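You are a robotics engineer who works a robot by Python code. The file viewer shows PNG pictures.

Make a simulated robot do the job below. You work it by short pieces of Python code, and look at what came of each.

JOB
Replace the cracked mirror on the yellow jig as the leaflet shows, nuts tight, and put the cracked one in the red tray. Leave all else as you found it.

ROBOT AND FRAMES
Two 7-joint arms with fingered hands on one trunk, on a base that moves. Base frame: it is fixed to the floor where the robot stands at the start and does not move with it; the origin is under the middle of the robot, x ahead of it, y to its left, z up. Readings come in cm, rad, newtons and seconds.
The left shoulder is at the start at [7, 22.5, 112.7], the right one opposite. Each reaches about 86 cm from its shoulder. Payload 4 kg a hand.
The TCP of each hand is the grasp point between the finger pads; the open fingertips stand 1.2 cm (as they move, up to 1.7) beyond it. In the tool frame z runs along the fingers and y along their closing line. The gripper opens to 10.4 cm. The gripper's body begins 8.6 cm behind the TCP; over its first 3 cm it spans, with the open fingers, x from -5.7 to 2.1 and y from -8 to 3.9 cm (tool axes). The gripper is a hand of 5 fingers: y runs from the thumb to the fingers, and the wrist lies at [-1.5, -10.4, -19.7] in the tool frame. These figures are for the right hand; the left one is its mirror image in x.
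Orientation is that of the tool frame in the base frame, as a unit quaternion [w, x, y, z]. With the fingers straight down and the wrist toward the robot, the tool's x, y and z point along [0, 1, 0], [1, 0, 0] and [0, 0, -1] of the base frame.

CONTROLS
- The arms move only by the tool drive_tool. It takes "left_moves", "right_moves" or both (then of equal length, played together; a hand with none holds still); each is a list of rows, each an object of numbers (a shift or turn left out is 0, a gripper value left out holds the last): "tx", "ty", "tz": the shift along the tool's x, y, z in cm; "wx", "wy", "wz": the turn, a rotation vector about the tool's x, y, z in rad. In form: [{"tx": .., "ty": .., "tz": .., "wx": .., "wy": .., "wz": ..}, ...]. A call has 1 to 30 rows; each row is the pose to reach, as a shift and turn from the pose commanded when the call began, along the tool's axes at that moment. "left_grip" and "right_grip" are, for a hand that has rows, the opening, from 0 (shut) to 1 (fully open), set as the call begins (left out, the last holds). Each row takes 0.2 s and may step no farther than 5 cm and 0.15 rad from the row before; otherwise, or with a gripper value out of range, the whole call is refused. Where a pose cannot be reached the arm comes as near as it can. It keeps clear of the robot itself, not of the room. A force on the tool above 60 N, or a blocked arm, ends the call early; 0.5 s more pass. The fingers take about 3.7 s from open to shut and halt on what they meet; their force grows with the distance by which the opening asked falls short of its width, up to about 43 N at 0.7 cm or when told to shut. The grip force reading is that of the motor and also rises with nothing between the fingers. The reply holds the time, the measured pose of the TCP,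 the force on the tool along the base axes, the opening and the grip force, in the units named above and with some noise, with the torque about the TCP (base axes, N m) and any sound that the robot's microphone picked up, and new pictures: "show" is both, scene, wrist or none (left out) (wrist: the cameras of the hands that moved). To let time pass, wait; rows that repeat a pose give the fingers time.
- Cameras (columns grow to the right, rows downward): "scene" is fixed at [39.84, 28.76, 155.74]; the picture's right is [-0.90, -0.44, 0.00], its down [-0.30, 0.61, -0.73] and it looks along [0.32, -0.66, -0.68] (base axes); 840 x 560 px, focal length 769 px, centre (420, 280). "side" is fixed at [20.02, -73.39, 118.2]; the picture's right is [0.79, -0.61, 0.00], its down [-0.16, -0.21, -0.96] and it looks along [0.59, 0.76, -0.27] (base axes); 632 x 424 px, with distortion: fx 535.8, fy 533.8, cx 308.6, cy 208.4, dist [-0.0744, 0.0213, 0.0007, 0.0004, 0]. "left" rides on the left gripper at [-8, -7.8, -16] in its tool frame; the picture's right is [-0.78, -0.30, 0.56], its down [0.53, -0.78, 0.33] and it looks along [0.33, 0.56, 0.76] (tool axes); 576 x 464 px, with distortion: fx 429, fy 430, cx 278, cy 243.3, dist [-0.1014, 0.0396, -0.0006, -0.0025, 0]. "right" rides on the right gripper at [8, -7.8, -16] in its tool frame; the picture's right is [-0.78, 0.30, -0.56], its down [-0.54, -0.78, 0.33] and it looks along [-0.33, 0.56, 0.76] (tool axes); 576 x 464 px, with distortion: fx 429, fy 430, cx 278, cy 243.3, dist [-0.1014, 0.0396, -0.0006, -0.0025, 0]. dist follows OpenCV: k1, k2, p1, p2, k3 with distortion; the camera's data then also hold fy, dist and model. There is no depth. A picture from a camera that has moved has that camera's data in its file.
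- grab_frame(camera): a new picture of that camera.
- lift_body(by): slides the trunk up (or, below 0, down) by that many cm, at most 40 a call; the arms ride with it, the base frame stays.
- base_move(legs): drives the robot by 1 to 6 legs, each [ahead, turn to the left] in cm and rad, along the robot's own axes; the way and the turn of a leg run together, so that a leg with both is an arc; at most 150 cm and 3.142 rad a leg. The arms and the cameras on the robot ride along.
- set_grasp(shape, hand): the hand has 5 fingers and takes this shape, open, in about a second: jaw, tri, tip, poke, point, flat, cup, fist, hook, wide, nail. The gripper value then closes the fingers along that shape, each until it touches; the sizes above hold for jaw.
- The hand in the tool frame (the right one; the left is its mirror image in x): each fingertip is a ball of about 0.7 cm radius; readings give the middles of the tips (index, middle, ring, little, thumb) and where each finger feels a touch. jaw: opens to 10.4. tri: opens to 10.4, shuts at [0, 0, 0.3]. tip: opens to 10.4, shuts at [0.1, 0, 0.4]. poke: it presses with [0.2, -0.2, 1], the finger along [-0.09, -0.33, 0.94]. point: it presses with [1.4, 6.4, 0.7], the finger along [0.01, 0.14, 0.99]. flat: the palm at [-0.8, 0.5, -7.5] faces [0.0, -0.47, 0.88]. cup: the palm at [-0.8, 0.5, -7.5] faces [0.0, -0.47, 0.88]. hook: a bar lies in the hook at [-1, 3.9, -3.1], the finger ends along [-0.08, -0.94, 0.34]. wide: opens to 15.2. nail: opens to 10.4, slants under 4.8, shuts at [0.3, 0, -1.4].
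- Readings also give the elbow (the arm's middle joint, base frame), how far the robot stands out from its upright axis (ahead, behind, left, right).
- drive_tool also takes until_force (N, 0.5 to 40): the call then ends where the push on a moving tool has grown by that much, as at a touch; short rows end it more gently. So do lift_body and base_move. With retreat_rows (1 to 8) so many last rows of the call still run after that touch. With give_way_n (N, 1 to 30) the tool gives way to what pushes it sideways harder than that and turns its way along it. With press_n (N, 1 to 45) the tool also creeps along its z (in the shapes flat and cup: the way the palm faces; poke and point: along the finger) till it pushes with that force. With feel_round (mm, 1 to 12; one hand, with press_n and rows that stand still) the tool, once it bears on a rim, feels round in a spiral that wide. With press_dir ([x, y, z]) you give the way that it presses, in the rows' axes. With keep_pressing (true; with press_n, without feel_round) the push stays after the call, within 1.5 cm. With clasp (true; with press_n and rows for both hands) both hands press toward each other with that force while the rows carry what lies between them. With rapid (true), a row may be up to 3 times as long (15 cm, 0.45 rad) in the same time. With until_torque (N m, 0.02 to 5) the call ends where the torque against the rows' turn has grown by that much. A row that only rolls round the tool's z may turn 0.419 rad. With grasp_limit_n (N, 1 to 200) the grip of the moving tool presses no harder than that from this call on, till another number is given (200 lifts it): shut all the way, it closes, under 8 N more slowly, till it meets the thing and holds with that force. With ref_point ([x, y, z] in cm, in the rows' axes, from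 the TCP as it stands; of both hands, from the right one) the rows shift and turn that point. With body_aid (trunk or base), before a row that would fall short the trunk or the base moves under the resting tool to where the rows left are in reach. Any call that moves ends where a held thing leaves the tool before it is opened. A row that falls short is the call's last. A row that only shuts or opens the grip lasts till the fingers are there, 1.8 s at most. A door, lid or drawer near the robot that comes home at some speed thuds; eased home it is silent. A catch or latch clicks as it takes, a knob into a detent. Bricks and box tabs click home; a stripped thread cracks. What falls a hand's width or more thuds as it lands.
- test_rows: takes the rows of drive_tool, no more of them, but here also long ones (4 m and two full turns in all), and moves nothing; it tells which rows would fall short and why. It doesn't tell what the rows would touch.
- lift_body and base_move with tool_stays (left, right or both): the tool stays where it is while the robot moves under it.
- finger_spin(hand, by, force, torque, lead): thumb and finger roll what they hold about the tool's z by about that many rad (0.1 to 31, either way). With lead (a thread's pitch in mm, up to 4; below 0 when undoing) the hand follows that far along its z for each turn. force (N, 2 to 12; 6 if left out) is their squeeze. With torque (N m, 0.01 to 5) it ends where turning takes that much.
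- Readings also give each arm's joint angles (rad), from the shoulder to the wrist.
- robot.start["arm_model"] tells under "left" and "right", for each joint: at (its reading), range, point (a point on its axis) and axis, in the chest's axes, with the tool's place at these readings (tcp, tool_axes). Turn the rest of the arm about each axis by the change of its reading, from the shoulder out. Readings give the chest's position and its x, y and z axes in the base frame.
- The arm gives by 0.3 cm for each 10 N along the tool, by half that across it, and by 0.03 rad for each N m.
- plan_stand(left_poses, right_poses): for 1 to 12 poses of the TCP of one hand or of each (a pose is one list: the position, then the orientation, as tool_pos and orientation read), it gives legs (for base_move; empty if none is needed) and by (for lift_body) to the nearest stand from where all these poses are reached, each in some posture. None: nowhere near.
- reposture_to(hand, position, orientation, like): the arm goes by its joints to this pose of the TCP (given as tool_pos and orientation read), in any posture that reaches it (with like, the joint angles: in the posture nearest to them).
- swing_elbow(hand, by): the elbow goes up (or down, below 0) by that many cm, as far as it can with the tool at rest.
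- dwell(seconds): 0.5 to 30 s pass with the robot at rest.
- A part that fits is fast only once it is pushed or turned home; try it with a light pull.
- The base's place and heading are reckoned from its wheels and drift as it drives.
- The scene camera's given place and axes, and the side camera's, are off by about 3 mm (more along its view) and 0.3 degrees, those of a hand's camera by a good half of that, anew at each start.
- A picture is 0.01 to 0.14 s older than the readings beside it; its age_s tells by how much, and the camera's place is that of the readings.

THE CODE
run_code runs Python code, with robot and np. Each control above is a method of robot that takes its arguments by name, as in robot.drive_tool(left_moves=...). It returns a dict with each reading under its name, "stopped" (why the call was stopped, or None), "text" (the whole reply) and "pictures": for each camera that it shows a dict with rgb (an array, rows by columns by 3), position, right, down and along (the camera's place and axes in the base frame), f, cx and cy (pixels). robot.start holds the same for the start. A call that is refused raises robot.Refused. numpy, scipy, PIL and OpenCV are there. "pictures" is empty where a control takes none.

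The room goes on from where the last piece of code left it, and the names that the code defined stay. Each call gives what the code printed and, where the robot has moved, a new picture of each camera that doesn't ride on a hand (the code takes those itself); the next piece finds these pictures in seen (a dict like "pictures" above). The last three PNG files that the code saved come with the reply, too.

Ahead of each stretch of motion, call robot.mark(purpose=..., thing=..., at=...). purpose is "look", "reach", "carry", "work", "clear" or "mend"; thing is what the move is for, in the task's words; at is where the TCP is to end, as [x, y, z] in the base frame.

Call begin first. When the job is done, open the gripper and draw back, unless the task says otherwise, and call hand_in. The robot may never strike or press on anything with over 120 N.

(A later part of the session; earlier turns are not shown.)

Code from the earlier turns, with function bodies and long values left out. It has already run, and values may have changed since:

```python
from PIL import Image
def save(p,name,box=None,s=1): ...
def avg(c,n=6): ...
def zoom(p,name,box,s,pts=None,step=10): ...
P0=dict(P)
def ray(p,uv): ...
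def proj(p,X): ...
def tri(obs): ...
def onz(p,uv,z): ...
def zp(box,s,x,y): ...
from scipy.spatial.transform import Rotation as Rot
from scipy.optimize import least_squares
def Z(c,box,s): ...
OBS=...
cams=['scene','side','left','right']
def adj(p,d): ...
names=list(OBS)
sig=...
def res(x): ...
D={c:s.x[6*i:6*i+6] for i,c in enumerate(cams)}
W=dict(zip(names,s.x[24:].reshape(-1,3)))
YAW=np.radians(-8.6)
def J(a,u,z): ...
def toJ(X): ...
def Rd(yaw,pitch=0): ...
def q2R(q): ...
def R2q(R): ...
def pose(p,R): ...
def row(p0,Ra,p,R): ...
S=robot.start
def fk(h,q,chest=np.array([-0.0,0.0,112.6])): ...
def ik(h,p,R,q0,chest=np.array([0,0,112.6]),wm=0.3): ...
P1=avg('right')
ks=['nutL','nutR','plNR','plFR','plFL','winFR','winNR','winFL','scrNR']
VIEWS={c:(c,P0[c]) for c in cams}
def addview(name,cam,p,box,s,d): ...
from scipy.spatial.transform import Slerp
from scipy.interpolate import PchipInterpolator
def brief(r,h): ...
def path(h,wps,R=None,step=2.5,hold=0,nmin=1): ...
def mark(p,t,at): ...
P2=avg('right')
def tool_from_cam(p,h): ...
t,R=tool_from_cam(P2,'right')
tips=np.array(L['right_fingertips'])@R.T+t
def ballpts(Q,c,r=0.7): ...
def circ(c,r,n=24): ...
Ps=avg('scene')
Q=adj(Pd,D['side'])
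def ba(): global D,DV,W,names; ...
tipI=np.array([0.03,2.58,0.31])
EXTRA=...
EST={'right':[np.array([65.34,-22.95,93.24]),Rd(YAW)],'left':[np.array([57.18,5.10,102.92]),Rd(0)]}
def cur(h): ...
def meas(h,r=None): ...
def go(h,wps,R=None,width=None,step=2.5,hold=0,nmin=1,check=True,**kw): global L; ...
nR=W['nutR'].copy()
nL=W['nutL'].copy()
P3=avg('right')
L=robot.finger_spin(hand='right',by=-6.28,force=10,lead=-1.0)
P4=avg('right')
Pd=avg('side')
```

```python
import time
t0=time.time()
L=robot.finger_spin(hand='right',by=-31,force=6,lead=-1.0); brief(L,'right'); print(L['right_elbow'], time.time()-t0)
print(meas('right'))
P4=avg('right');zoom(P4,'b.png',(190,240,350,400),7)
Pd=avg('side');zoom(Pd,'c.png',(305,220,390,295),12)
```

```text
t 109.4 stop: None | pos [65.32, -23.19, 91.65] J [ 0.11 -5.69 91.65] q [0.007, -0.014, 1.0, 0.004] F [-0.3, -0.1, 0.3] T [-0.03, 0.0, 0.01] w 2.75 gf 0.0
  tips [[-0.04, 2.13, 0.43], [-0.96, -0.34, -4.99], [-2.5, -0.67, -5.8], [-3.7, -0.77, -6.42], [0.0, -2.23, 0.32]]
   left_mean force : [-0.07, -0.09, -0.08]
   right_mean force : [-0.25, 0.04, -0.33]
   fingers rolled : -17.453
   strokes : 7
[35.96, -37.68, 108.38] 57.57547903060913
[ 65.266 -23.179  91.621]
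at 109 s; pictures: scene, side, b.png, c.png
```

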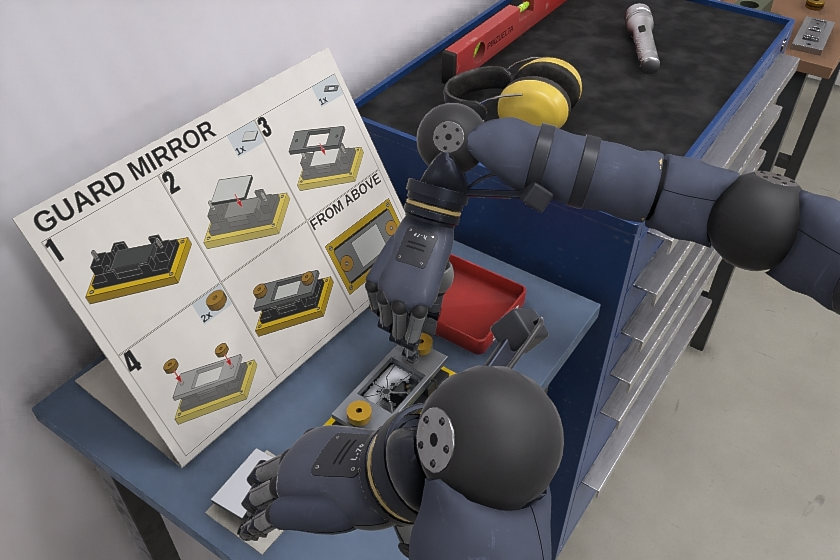

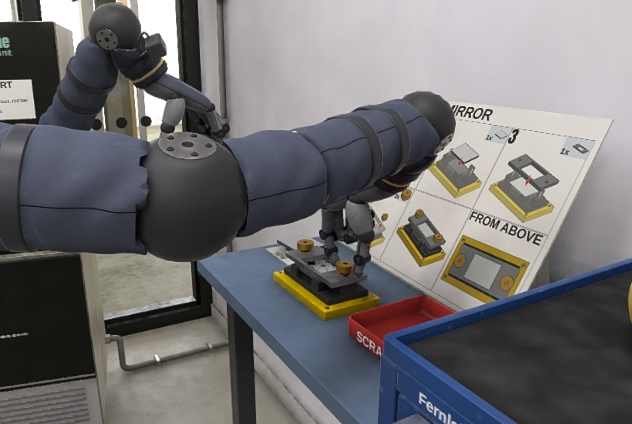

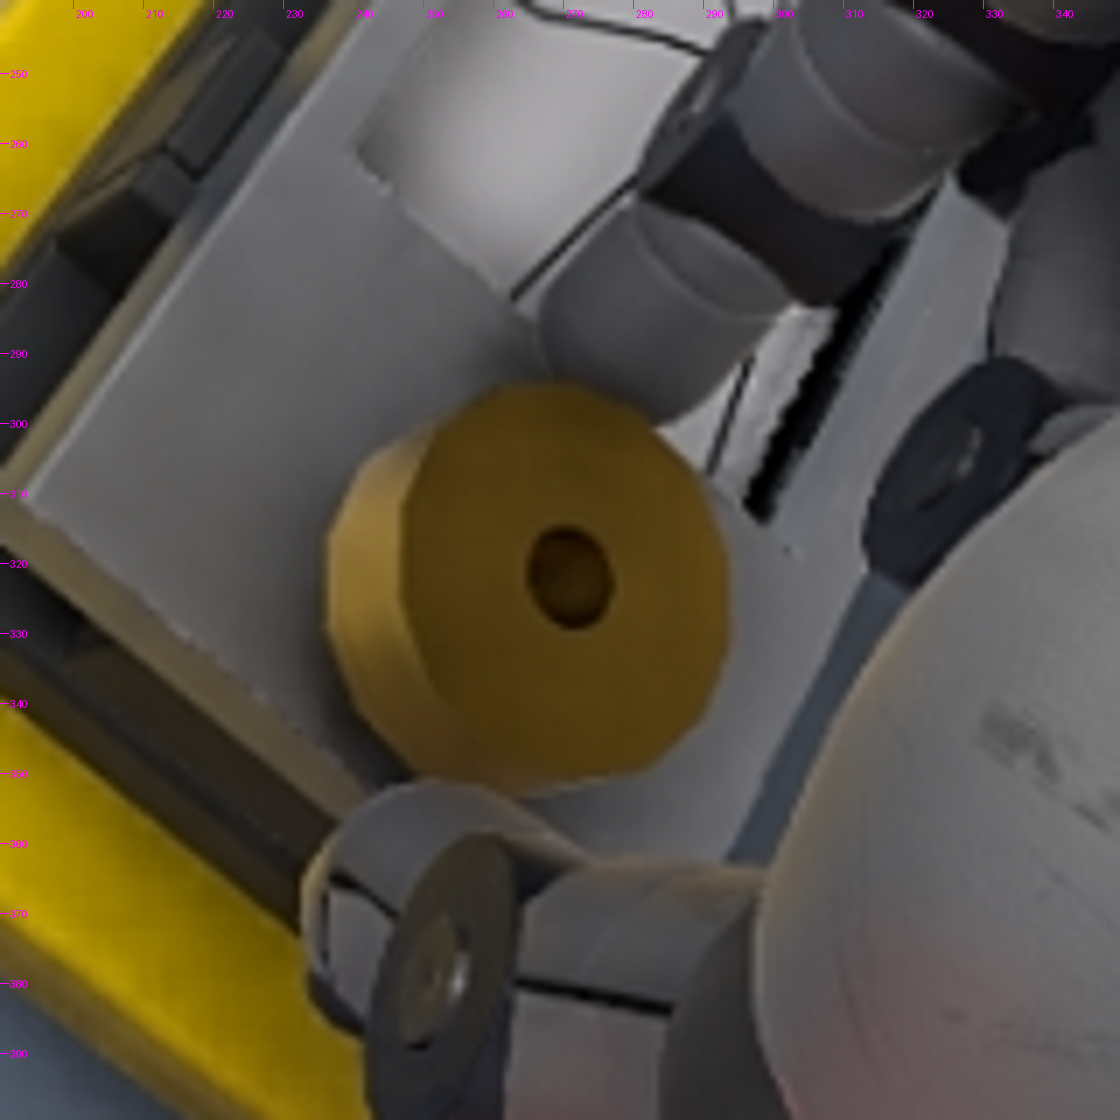

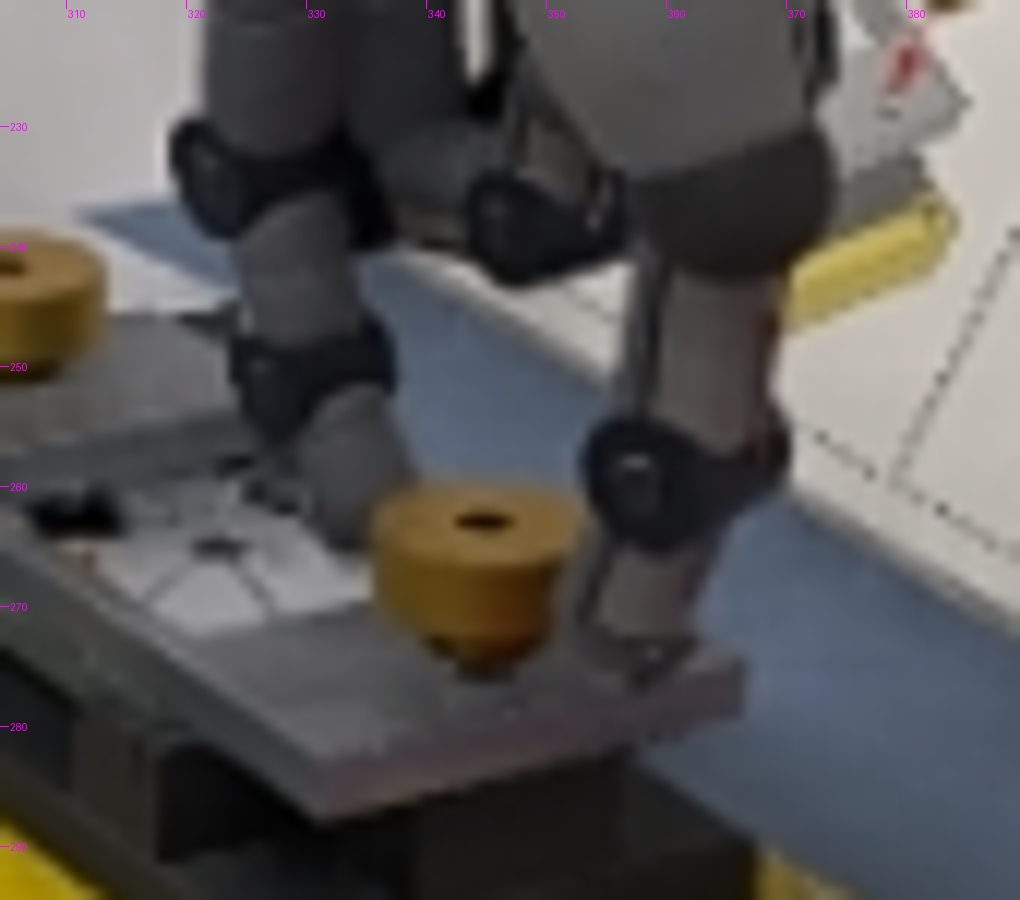

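```python
print(L['text'])
Ps=avg('scene')
d=np.abs(Ps['rgb'].astype(int)-P0['scene']['rgb'].astype(int)).sum(2)
Image.fromarray(np.clip(d*2,0,255).astype(np.uint8)).resize((1260,840)).save('a.png')
print(fk('right',np.array(L['right_joint angles']))[2].round(1))
```

```text
t: 109.4
left_tool_pos: [57.19, 5.1, 102.91]
left_orientation: [0.0, 0.707, 0.707, -0.001]
left_force: [-0.6, 0.0, 0.3]
left_mean force: [-0.07, -0.09, -0.08]
left_ft_torque: [0.03, 0.01, 0.01]
left_gripper_width: 10.38
left_grasp_force: 0.1
left_shape: jaw
left_fingertips: [[-0.61, 5.8, 0.39], [0.97, 5.88, 0.39], [2.81, 6.02, 0.0], [4.31, 5.6, -1.87], [-0.01, -5.91, 0.2]]
left_joint angles: [1.175, 0.187, -0.723, 1.756, 0.524, -2.009, 0.838]
left_elbow: [37.54, 27.03, 101.19]
right_tool_pos: [65.32, -23.19, 91.65]
right_orientation: [0.007, -0.014, 1.0, 0.004]
right_force: [-0.3, -0.1, 0.3]
right_mean force: [-0.25, 0.04, -0.33]
right_ft_torque: [-0.03, 0.0, 0.01]
right_gripper_width: 2.75
right_grasp_force: 0.0
right_shape: tip
right_fingertips: [[-0.04, 2.13, 0.43], [-0.96, -0.34, -4.99], [-2.5, -0.67, -5.8], [-3.7, -0.77, -6.42], [0.0, -2.23, 0.32]]
right_joint angles: [1.4, 0.532, -1.161, 0.771, 1.876, -1.552, -1.384]
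right_elbow: [35.96, -37.68, 108.38]
trunk travel left (down, up): [-62.2, 31.8]
robot x, y, heading: [-0.48, 0.29, 0.0]
stands out: [71.3, 27.0, 34.2, 44.9]
chest position: [-0.07, 0.09, 112.66]
chest axes: [[1.0, 0.0, -0.0002], [0.0, 1.0, 0.0001], [0.0002, -0.0001, 1.0]]
fingers rolled: -17.453
strokes: 7
[[  7.  -15.5 112.6]
 [  7.  -22.5 112.6]
 [ 15.4 -27.5 111.2]
 [ 36.1 -37.6 108.4]
 [ 46.2 -37.6 108.9]
 [ 66.7 -33.7 111.3]
 [ 66.7 -30.4 106.9]]
at 109 s; pictures: a.png
```

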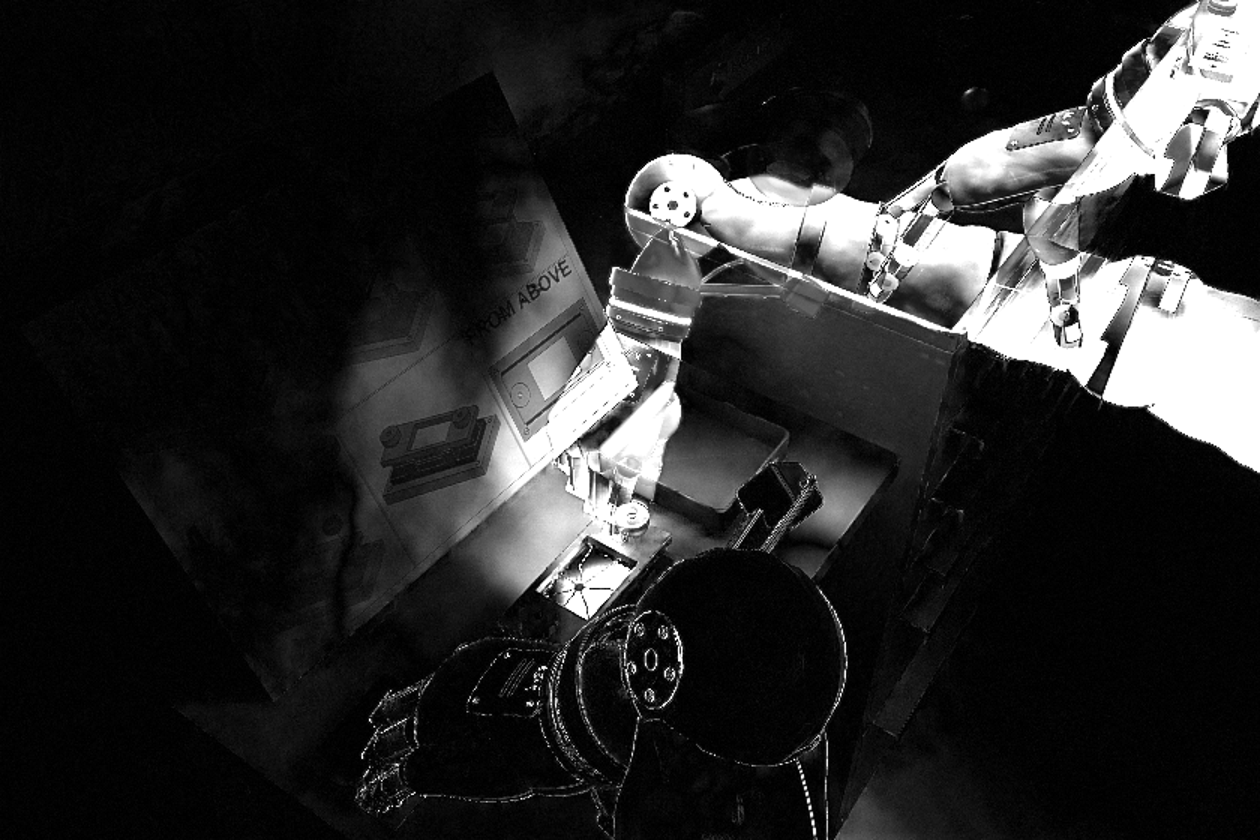

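```python
def spin(h,**kw):
    global L
    L=robot.finger_spin(hand=h,**kw);brief(L,h);print('  elbow',L[h+'_elbow'],L[h+'_joint angles'])
    m=meas(h);R=q2R(L[h+'_orientation']);EST[h]=[m,R]
    print('  meas',m.round(2),'yaw',np.degrees(np.arctan2(R[1,1],R[0,1])).round(1),'z',R[:,2])
spin('right',by=-31,force=6,lead=-1.0)
P4=avg('right');zoom(P4,'b.png',(190,240,350,400),7)
Pd=avg('side');zoom(Pd,'c.png',(305,220,390,295),12)
```

```text
t 124.9 stop: it has come off its thread and is still held | pos [65.01, -23.2, 92.21] J [-0.19 -5.74 92.21] q [0.006, -0.013, 1.0, 0.006] F [-0.9, 0.3, -0.5] T [0.0, -0.01, 0.02] w 2.26 gf 6.0
  tips [[0.01, 1.76, 0.37], [-0.84, -0.16, -5.89], [-2.45, -0.46, -6.46], [-3.73, -0.66, -7.06], [-0.09, -1.81, 0.36]]
   right_touch : [[0.09, 1.29, 0.34], None, None, None, [0.01, -1.21, 0.3]]
   fingers rolled : -3.142
   strokes : 2
  elbow [35.96, -37.89, 108.59] [1.388, 0.536, -1.11, 0.789, 1.843, -1.574, -1.367]
  meas [ 65.05 -23.16  92.19] yaw 91.5 z [ 0.012  0.012 -1.   ]
at 125 s; pictures: scene, side, b.png, c.png
```

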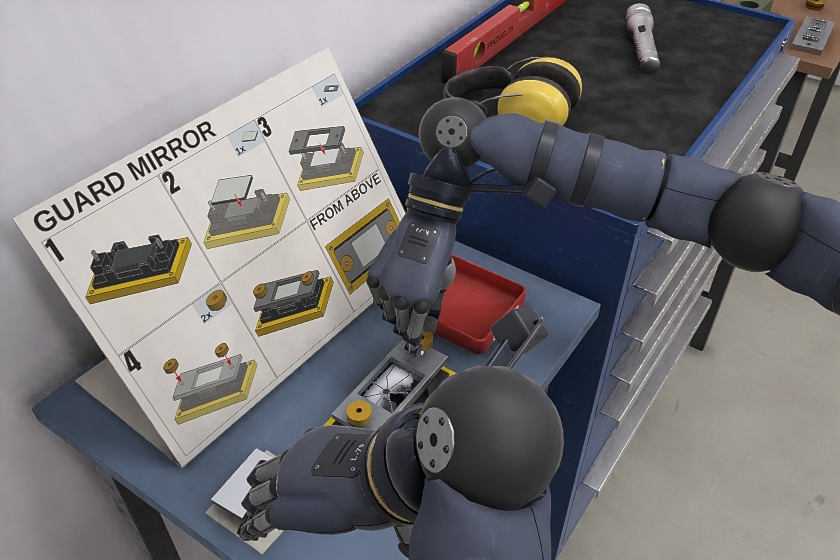

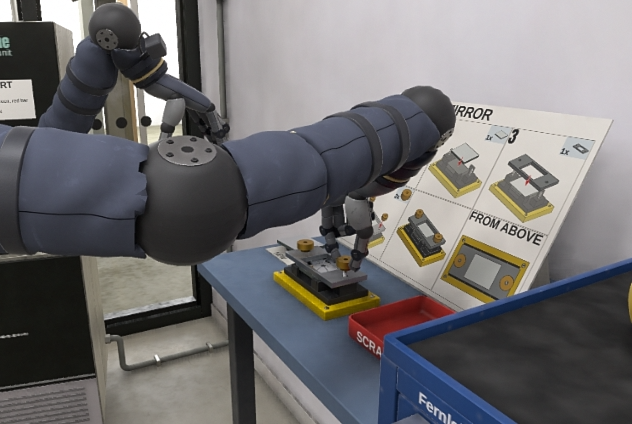

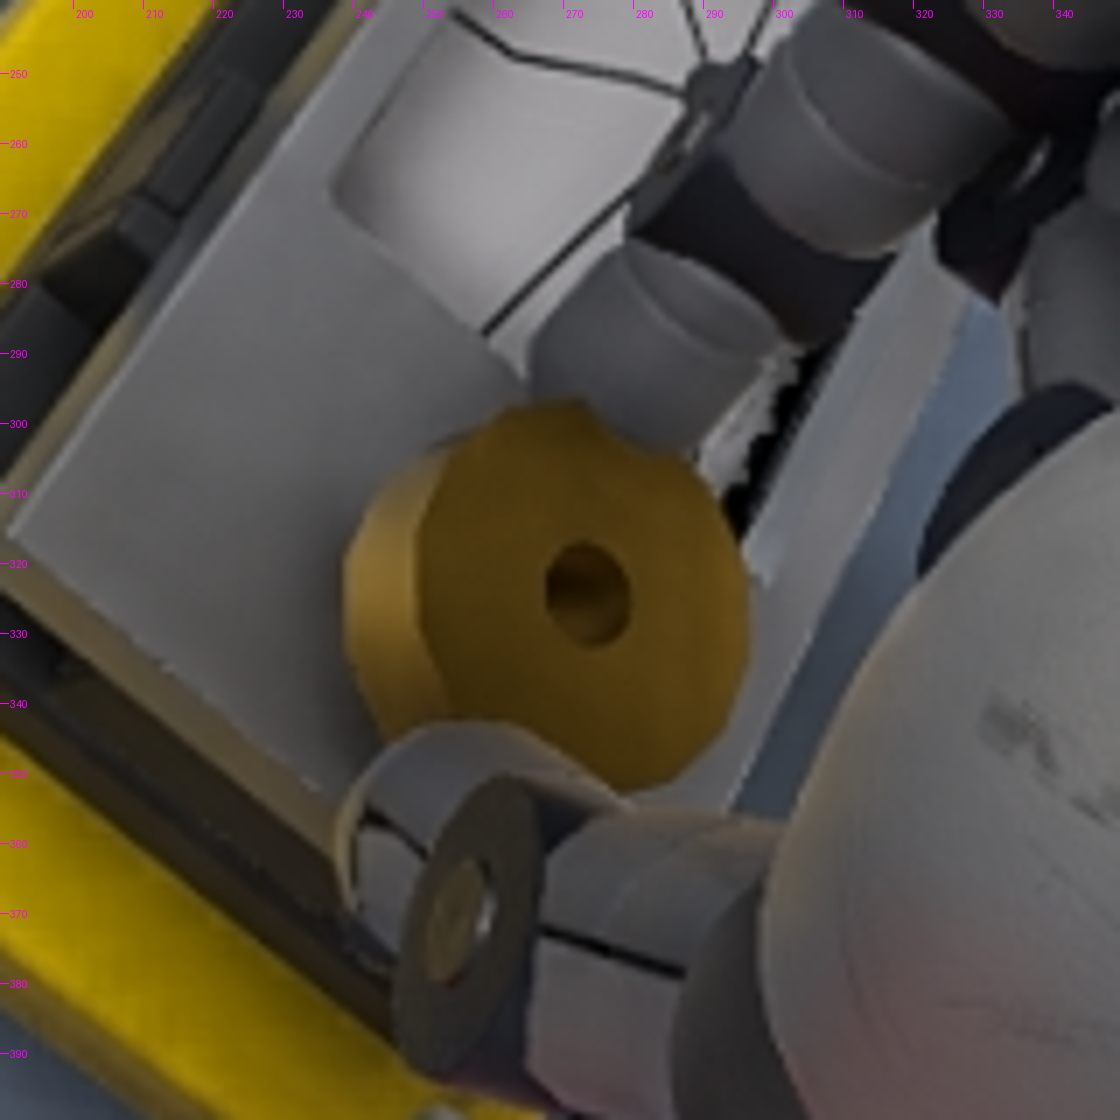

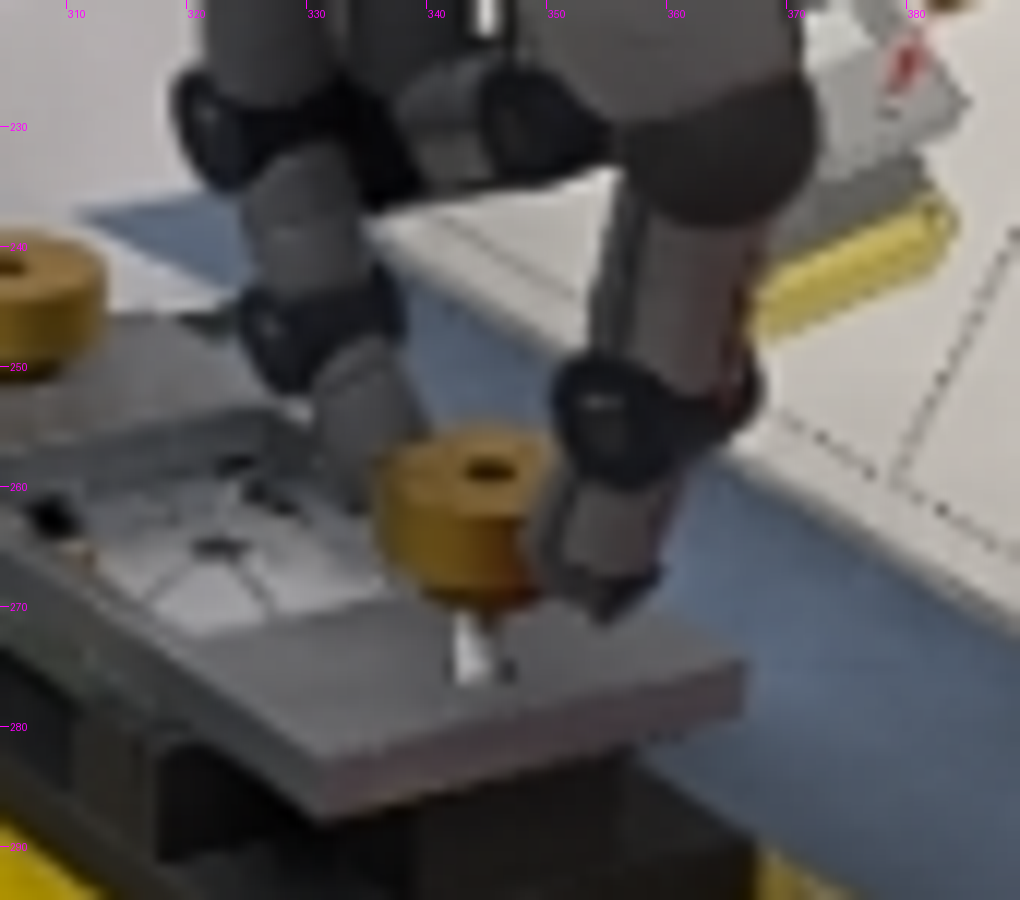

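```python
YN=np.radians(40)
spotR=J(-7.8,-9,86.5)
mark('carry','right nut',spotR)
p=EST['right'][0]
go('right',[p+[0,0,1.6],J(-4,-7.3,93.6),J(-7.6,-8.9,90.5),J(-7.8,-9,87.3)],Rd(YN),step=1.3)
P5=avg('right');zoom(P5,'a.png',(170,220,370,420),5)
```

```text
t 128.2 stop: None | pos [57.15, -25.38, 87.17] J [-7.64 -9.07 87.17] q [0.0, 0.422, 0.907, 0.002] F [0.3, 0.5, -0.8] T [0.0, 0.01, 0.02] w 2.77 gf 43.1
  tips [[-0.09, 2.55, 0.27], [-0.84, -0.15, -5.82], [-2.45, -0.46, -6.46], [-3.67, -0.59, -7.1], [0.09, -0.5, -0.09]]
   right_touch : [[-0.15, 2.29, 0.19], None, None, None, [0.05, -0.14, -0.02]]
   right joints allow a turn about the tool's z of : [2.967, -2.793]
  meas [ 57.15 -25.34  87.3 ] est [ 57.   -25.28  87.3 ]
at 128 s; pictures: scene, side, a.png
```

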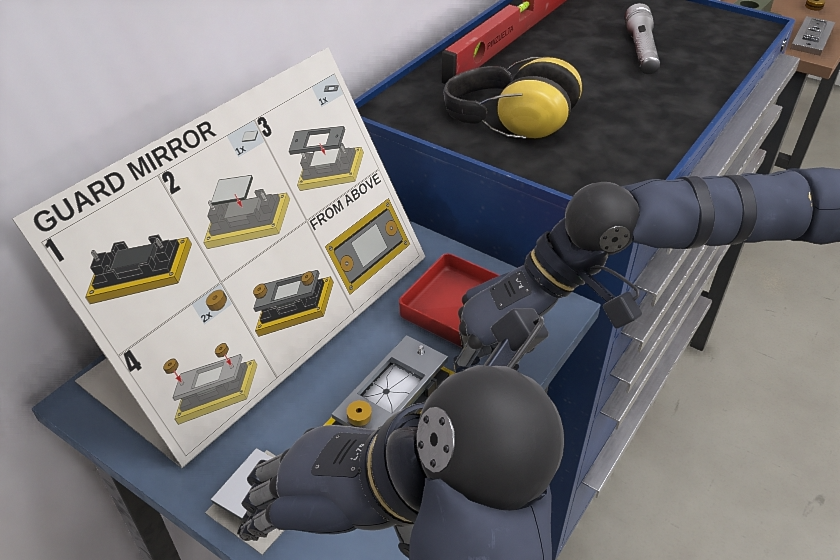

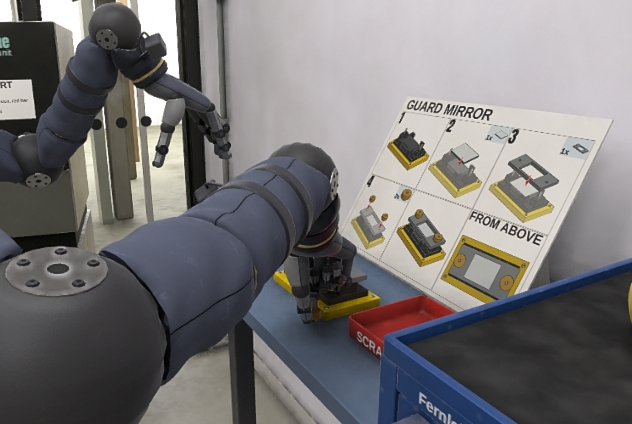

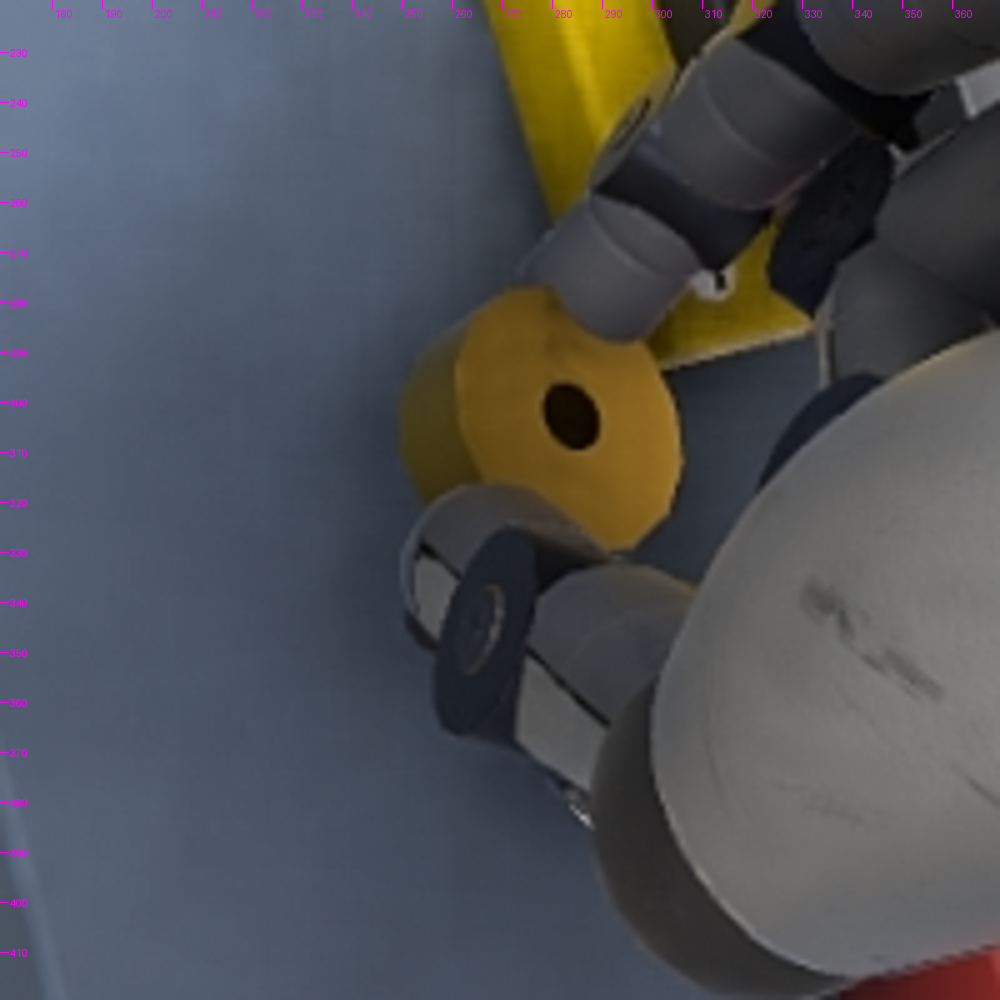

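```python
go('right',[J(-7.8,-9,86.1)],step=0.15,until_force=2.0,grasp_limit_n=6)
P5=avg('right');zoom(P5,'a.png',(170,220,370,420),5)
Pd=avg('side');zoom(Pd,'c.png',(270,270,355,345),12)
```

```text
t 130.8 stop: stopped in row 11 (right hand): the force on the tool changed by as much as was asked; the commanded pose now lies on the row's line, as far along as the tool got | pos [57.04, -25.21, 86.56] J [-7.77 -8.92 86.56] q [-0.001, 0.422, 0.907, 0.001] F [-0.7, -0.3, 0.6] T [-0.01, -0.01, 0.03] w 2.02 gf 6.1
  tips [[0.04, 1.59, 0.46], [-0.79, -0.24, -5.94], [-2.45, -0.46, -6.57], [-3.67, -0.59, -7.1], [0.05, -1.81, 0.29]]
   right_touch : [[0.09, 1.21, 0.38], None, None, None, [-0.02, -1.32, 0.24]]
   right joints allow a turn about the tool's z of : [2.967, -2.793]
   stopped in row 11 (right hand) : the force on the tool changed by as much as was asked; the commanded pose now lies on the row's line, as far along as the tool got
  meas [ 57.06 -25.22  86.56] est [ 57.06 -25.22  86.56]
at 131 s; pictures: scene, side, a.png, c.png
```

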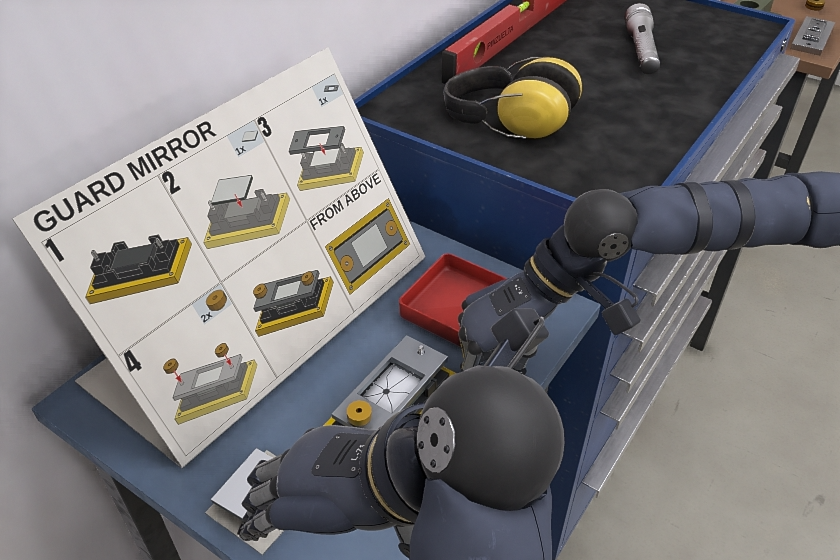

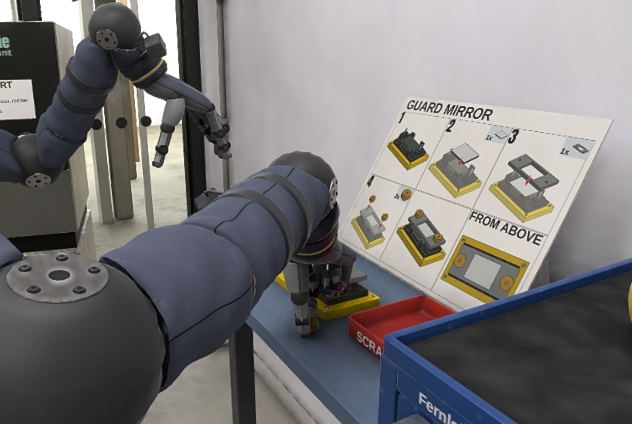

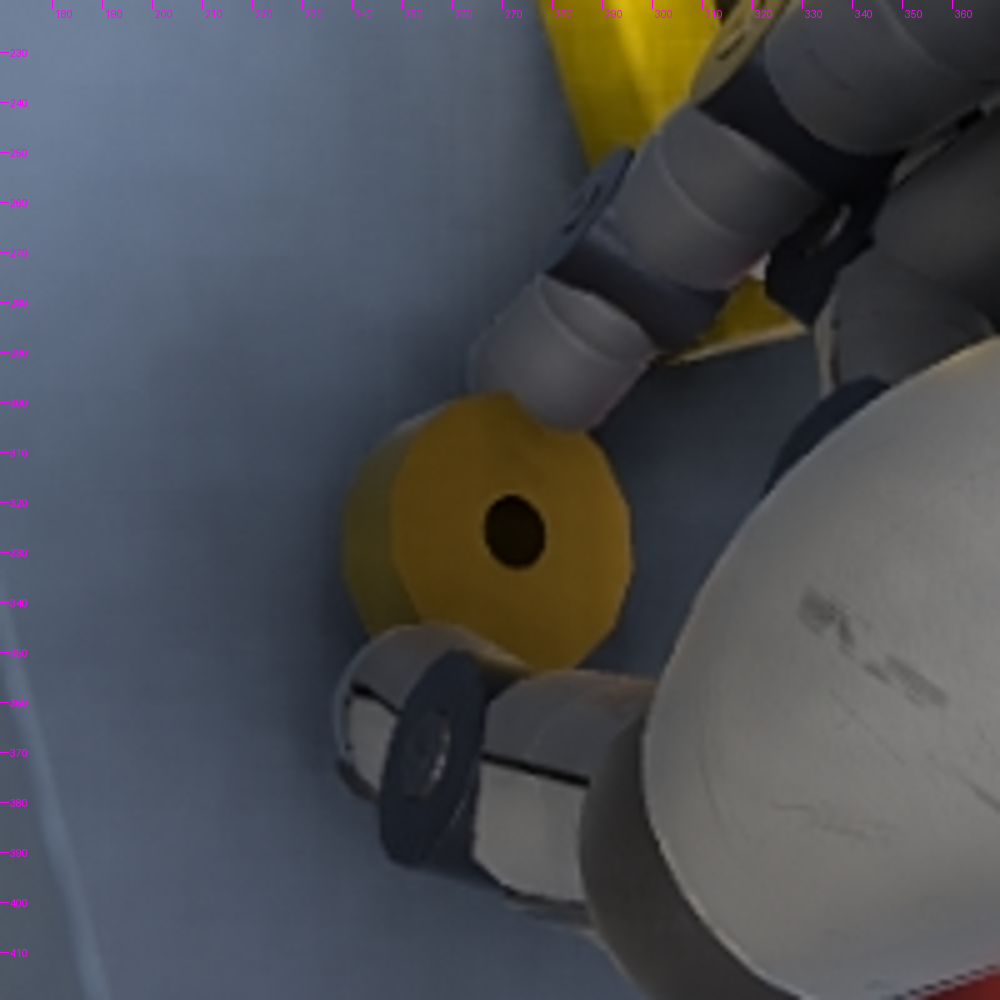

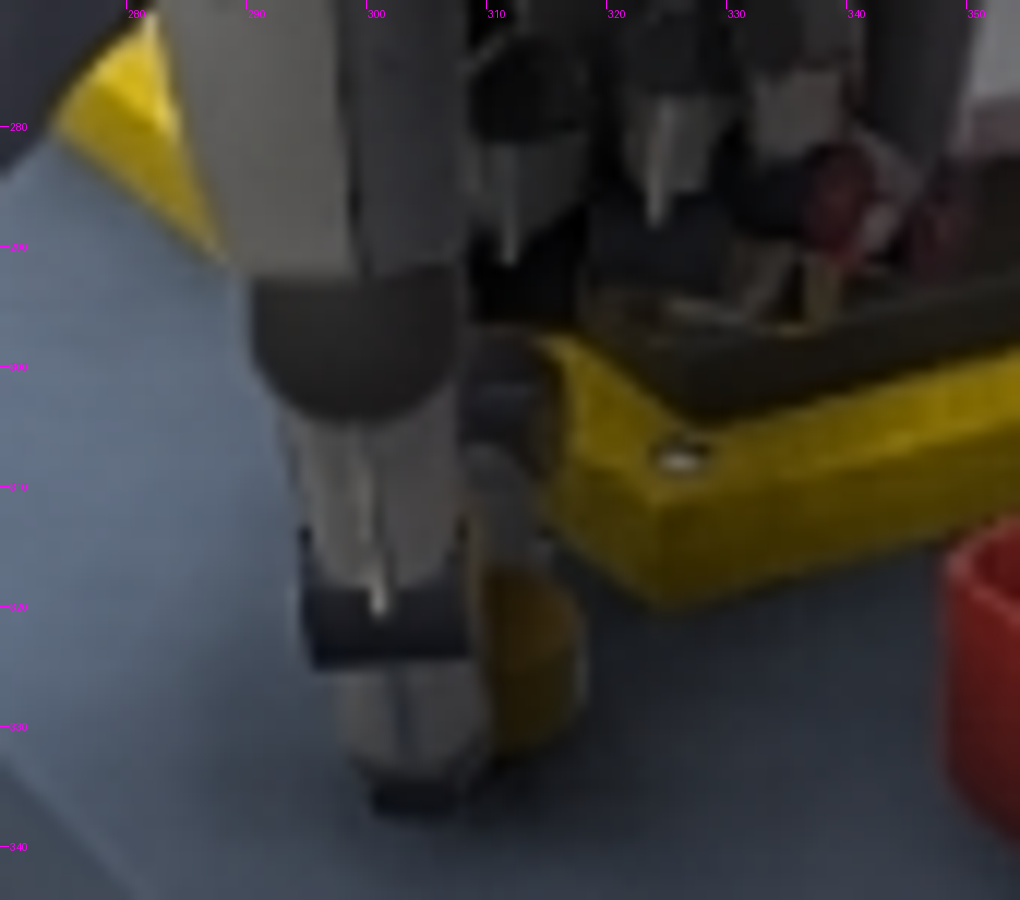

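```python
spotR=EST['right'][0].copy()
def grip(h,width,n=1,**kw):
    global L
    L=robot.drive_tool(**{h+'_moves':[{}]*n,h+'_grip':float(np.clip(width/10.4,0,1))},**kw);brief(L,h);return L
def rowsN(h,wps,R,n):
    p0,Ra=cur(h);R=Ra if R is None else R
    pts=np.array([p0]+[np.array(w,float) for w in wps])
    d=np.r_[0,np.cumsum(np.maximum(np.linalg.norm(np.diff(pts,axis=0),axis=1),1e-6))]
    f=PchipInterpolator(d,pts)
    t=np.arange(1,n+1)/n; s=0.5*t+0.5*(3*t**2-2*t**3)
    sl=Slerp([0,1],Rot.from_matrix([Ra,R]))
    return [row(p0,Ra,f(si*d[-1]),sl(min(si,1)).as_matrix()) for si in s]
def go2(lw,lR,rw,rR,n,**kw):
    global L
    a=rowsN('left',lw,lR,n);b=rowsN('right',rw,rR,n)
    t=robot.test_rows(left_moves=a,right_moves=b)['text']
    if 'every row is in reach' not in t: raise RuntimeError(t)
    L=robot.drive_tool(left_moves=a,right_moves=b,**kw)
    for h,w,R in (('left',lw,lR),('right',rw,rR)):
        brief(L,h);m=meas(h)
        EST[h]=[m,q2R(L[h+'_orientation'])] if L['stopped'] else [np.array(w[-1],float),EST[h][1] if R is None else R]
        print('  meas',m.round(2),'est',EST[h][0].round(2))
mark('clear','right nut',spotR)
grip('right',3.8)
P6=avg('right');zoom(P6,'a.png',(190,240,350,400),6)
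mark('reach','left nut',[nL[0],nL[1],91.17])
YL=np.radians(10)
go2([[57,15,103]],Rd(YAW),[spotR+[0,0,3.5],J(-6.5,-6,93.8),J(-2,2.5,95),[nL[0],nL[1],93.2]],Rd(YL),16)
P7=avg('right');zoom(P7,'b.png',(0,0,576,464),2.4,step=20,pts=proj(adj(P7,D['right']),[W[k] for k in ['nutL','plFL','plNL','newFR','newFL','newNL','newNR']]))
```

```text
t 132.3 stop: None | pos [57.05, -25.23, 86.53] J [-7.76 -8.94 86.53] q [-0.001, 0.422, 0.907, 0.001] F [-0.1, -0.2, -0.5] T [0.03, 0.01, 0.02] w 3.82 gf 0.1
  tips [[-0.04, 2.63, 0.44], [-0.92, -0.46, -4.8], [-2.5, -0.66, -5.75], [-3.57, -0.73, -6.25], [-0.07, -2.72, 0.27]]
   left_mean force : [0.01, 0.17, -0.16]
   right_mean force : [-0.12, -0.08, 0.17]
   right joints allow a turn about the tool's z of : [2.967, -2.793]
t 135.9 stop: None | pos [56.97, 14.95, 103.11] J [-13.85  30.78 103.11] q [0.0, 0.758, 0.652, 0.001] F [-0.3, 0.1, -0.1] T [0.0, -0.01, -0.01] w 10.38 gf 0.1
  tips [[-0.61, 5.8, 0.39], [0.97, 5.88, 0.39], [2.81, 6.02, 0.0], [4.31, 5.6, -1.87], [-0.01, -5.91, 0.2]]
   left joints allow a turn about the tool's z of : [2.618, -2.618]
   right joints allow a turn about the tool's z of : [1.92, -1.571]
  meas [ 57.03  15.04 103.04] est [ 57.  15. 103.]
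t 135.9 stop: None | pos [66.82, -12.04, 93.04] J [-0.07  5.56 93.04] q [-0.001, 0.642, 0.767, 0.0] F [0.6, -0.7, 0.1] T [0.0, -0.03, 0.0] w 3.83 gf 0.0
  tips [[-0.04, 2.63, 0.44], [-0.89, -0.41, -4.77], [-2.53, -0.65, -5.51], [-3.57, -0.73, -6.25], [-0.07, -2.72, 0.27]]
   left joints allow a turn about the tool's z of : [2.618, -2.618]
   right joints allow a turn about the tool's z of : [1.92, -1.571]
  meas [ 66.77 -12.05  93.1 ] est [ 66.83 -12.    93.2 ]
at 136 s; pictures: scene, side, a.png, b.png
```

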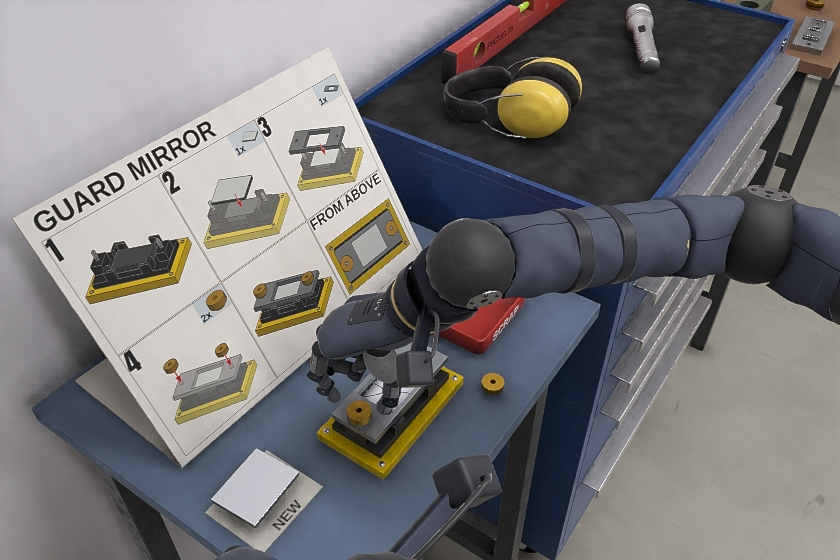

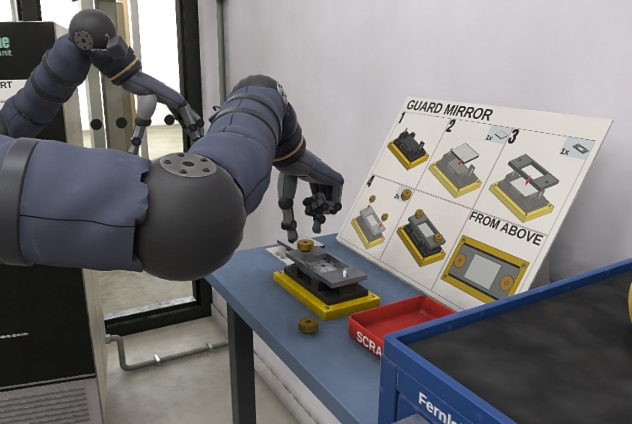

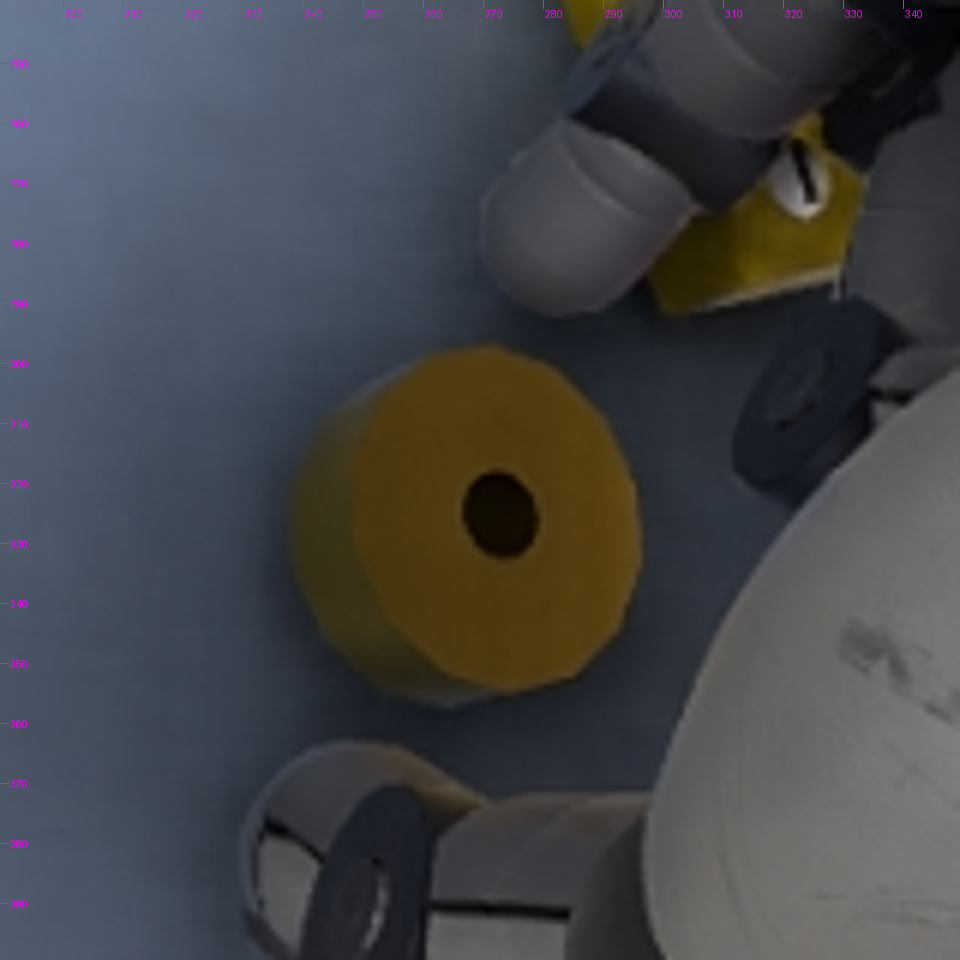

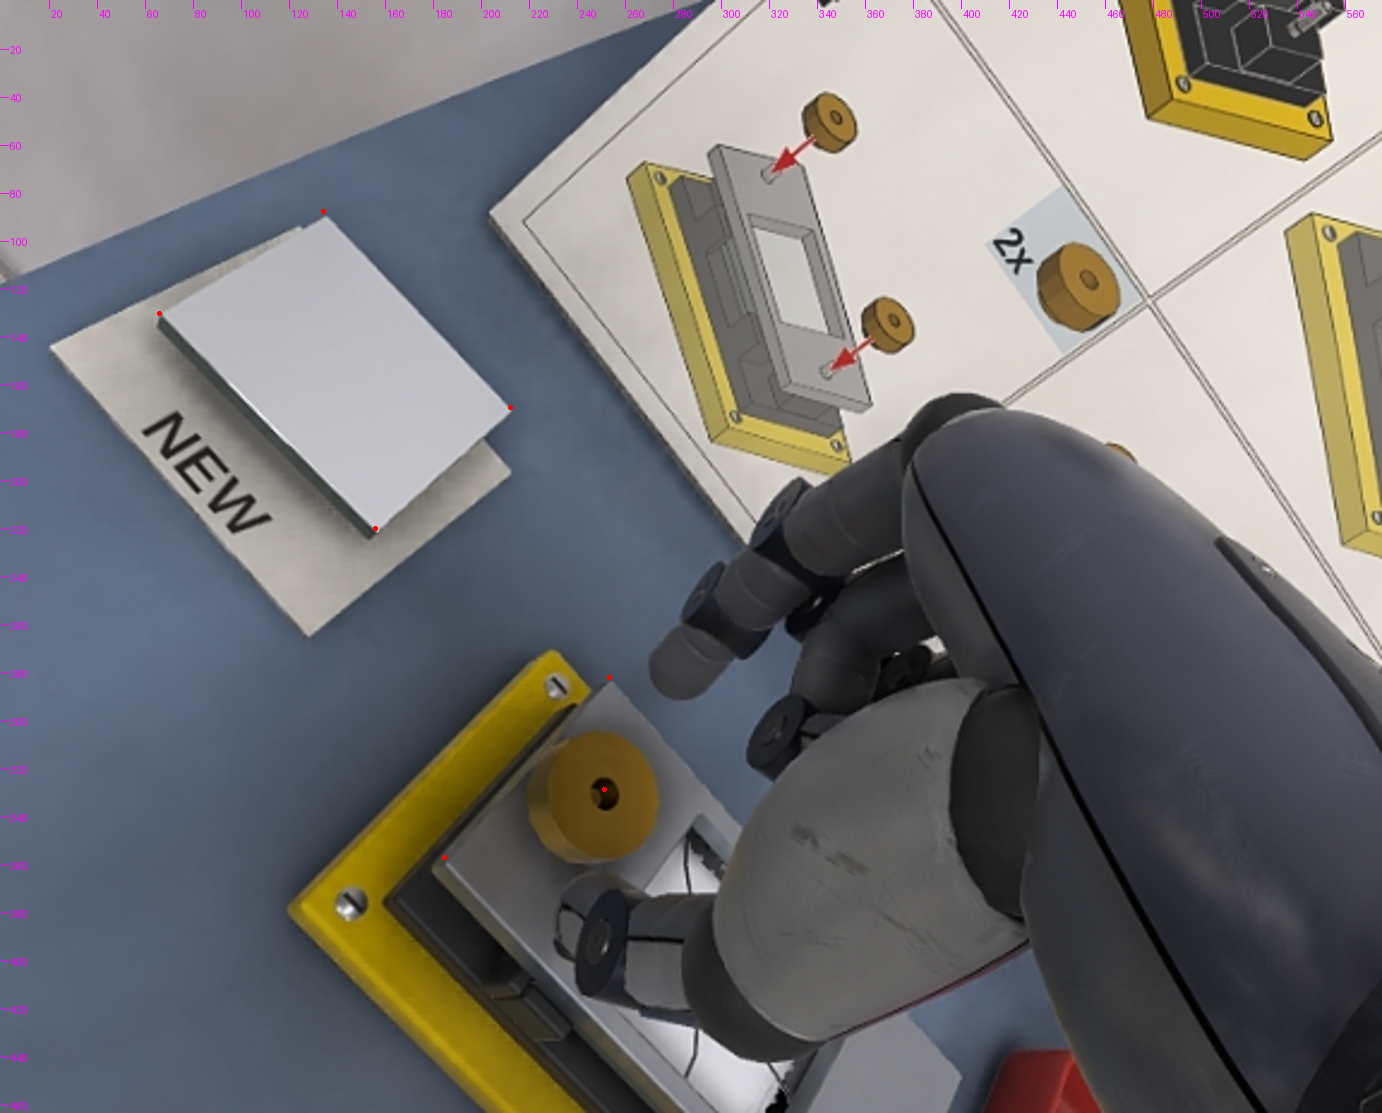

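```python
Ps7=avg('scene');Pd7=avg('side');Pl7=avg('left')
EST['right'][0]=np.array([66.85,-12.0,93.17])
go('right',[[nL[0],nL[1],91.2]],step=0.8,grasp_limit_n=10)
P8=avg('right');zoom(P8,'a.png',(190,240,350,400),6)
mark('work','left nut',EST['right'][0])
spin('right',by=-31,force=8,lead=-1.0)
P4=avg('right');zoom(P4,'b.png',(190,240,350,400),6)
Pd=avg('side');zoom(Pd,'c.png',(265,200,350,275),12)
```

```text
t 137.0 stop: None | pos [66.81, -12.04, 91.08] J [-0.08  5.56 91.08] q [-0.001, 0.642, 0.767, 0.0] F [0.4, 0.1, -0.7] T [-0.05, 0.01, 0.0] w 3.83 gf 0.0
  tips [[-0.04, 2.63, 0.44], [-0.89, -0.41, -4.77], [-2.53, -0.65, -5.51], [-3.57, -0.73, -6.25], [-0.07, -2.72, 0.27]]
   right joints allow a turn about the tool's z of : [1.92, -1.571]
  meas [ 66.83 -12.04  91.08] est [ 66.83 -12.    91.2 ]
t 200.9 stop: None | pos [67.02, -12.06, 91.12] J [ 0.13  5.57 91.12] q [-0.004, 0.091, 0.996, 0.001] F [-0.9, -0.4, -0.4] T [-0.02, 0.0, 0.0] w 2.79 gf 0.0
  tips [[0.02, 2.07, 0.38], [-0.8, -0.26, -4.96], [-2.45, -0.66, -5.59], [-3.58, -0.89, -6.19], [0.01, -2.38, 0.37]]
   left_mean force : [0.14, 0.02, -0.2]
   right_mean force : [-0.28, 0.08, -0.19]
   fingers rolled : -10.647
   strokes : 7
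  elbow [37.95, -31.57, 104.64] [1.264, 0.326, -0.841, 0.874, 1.48, -1.477, -0.984]
  meas [ 66.91 -11.98  91.21] yaw 79.6 z [-0.008  0.003 -1.   ]
at 201 s; pictures: scene, side, a.png, b.png, c.png
```

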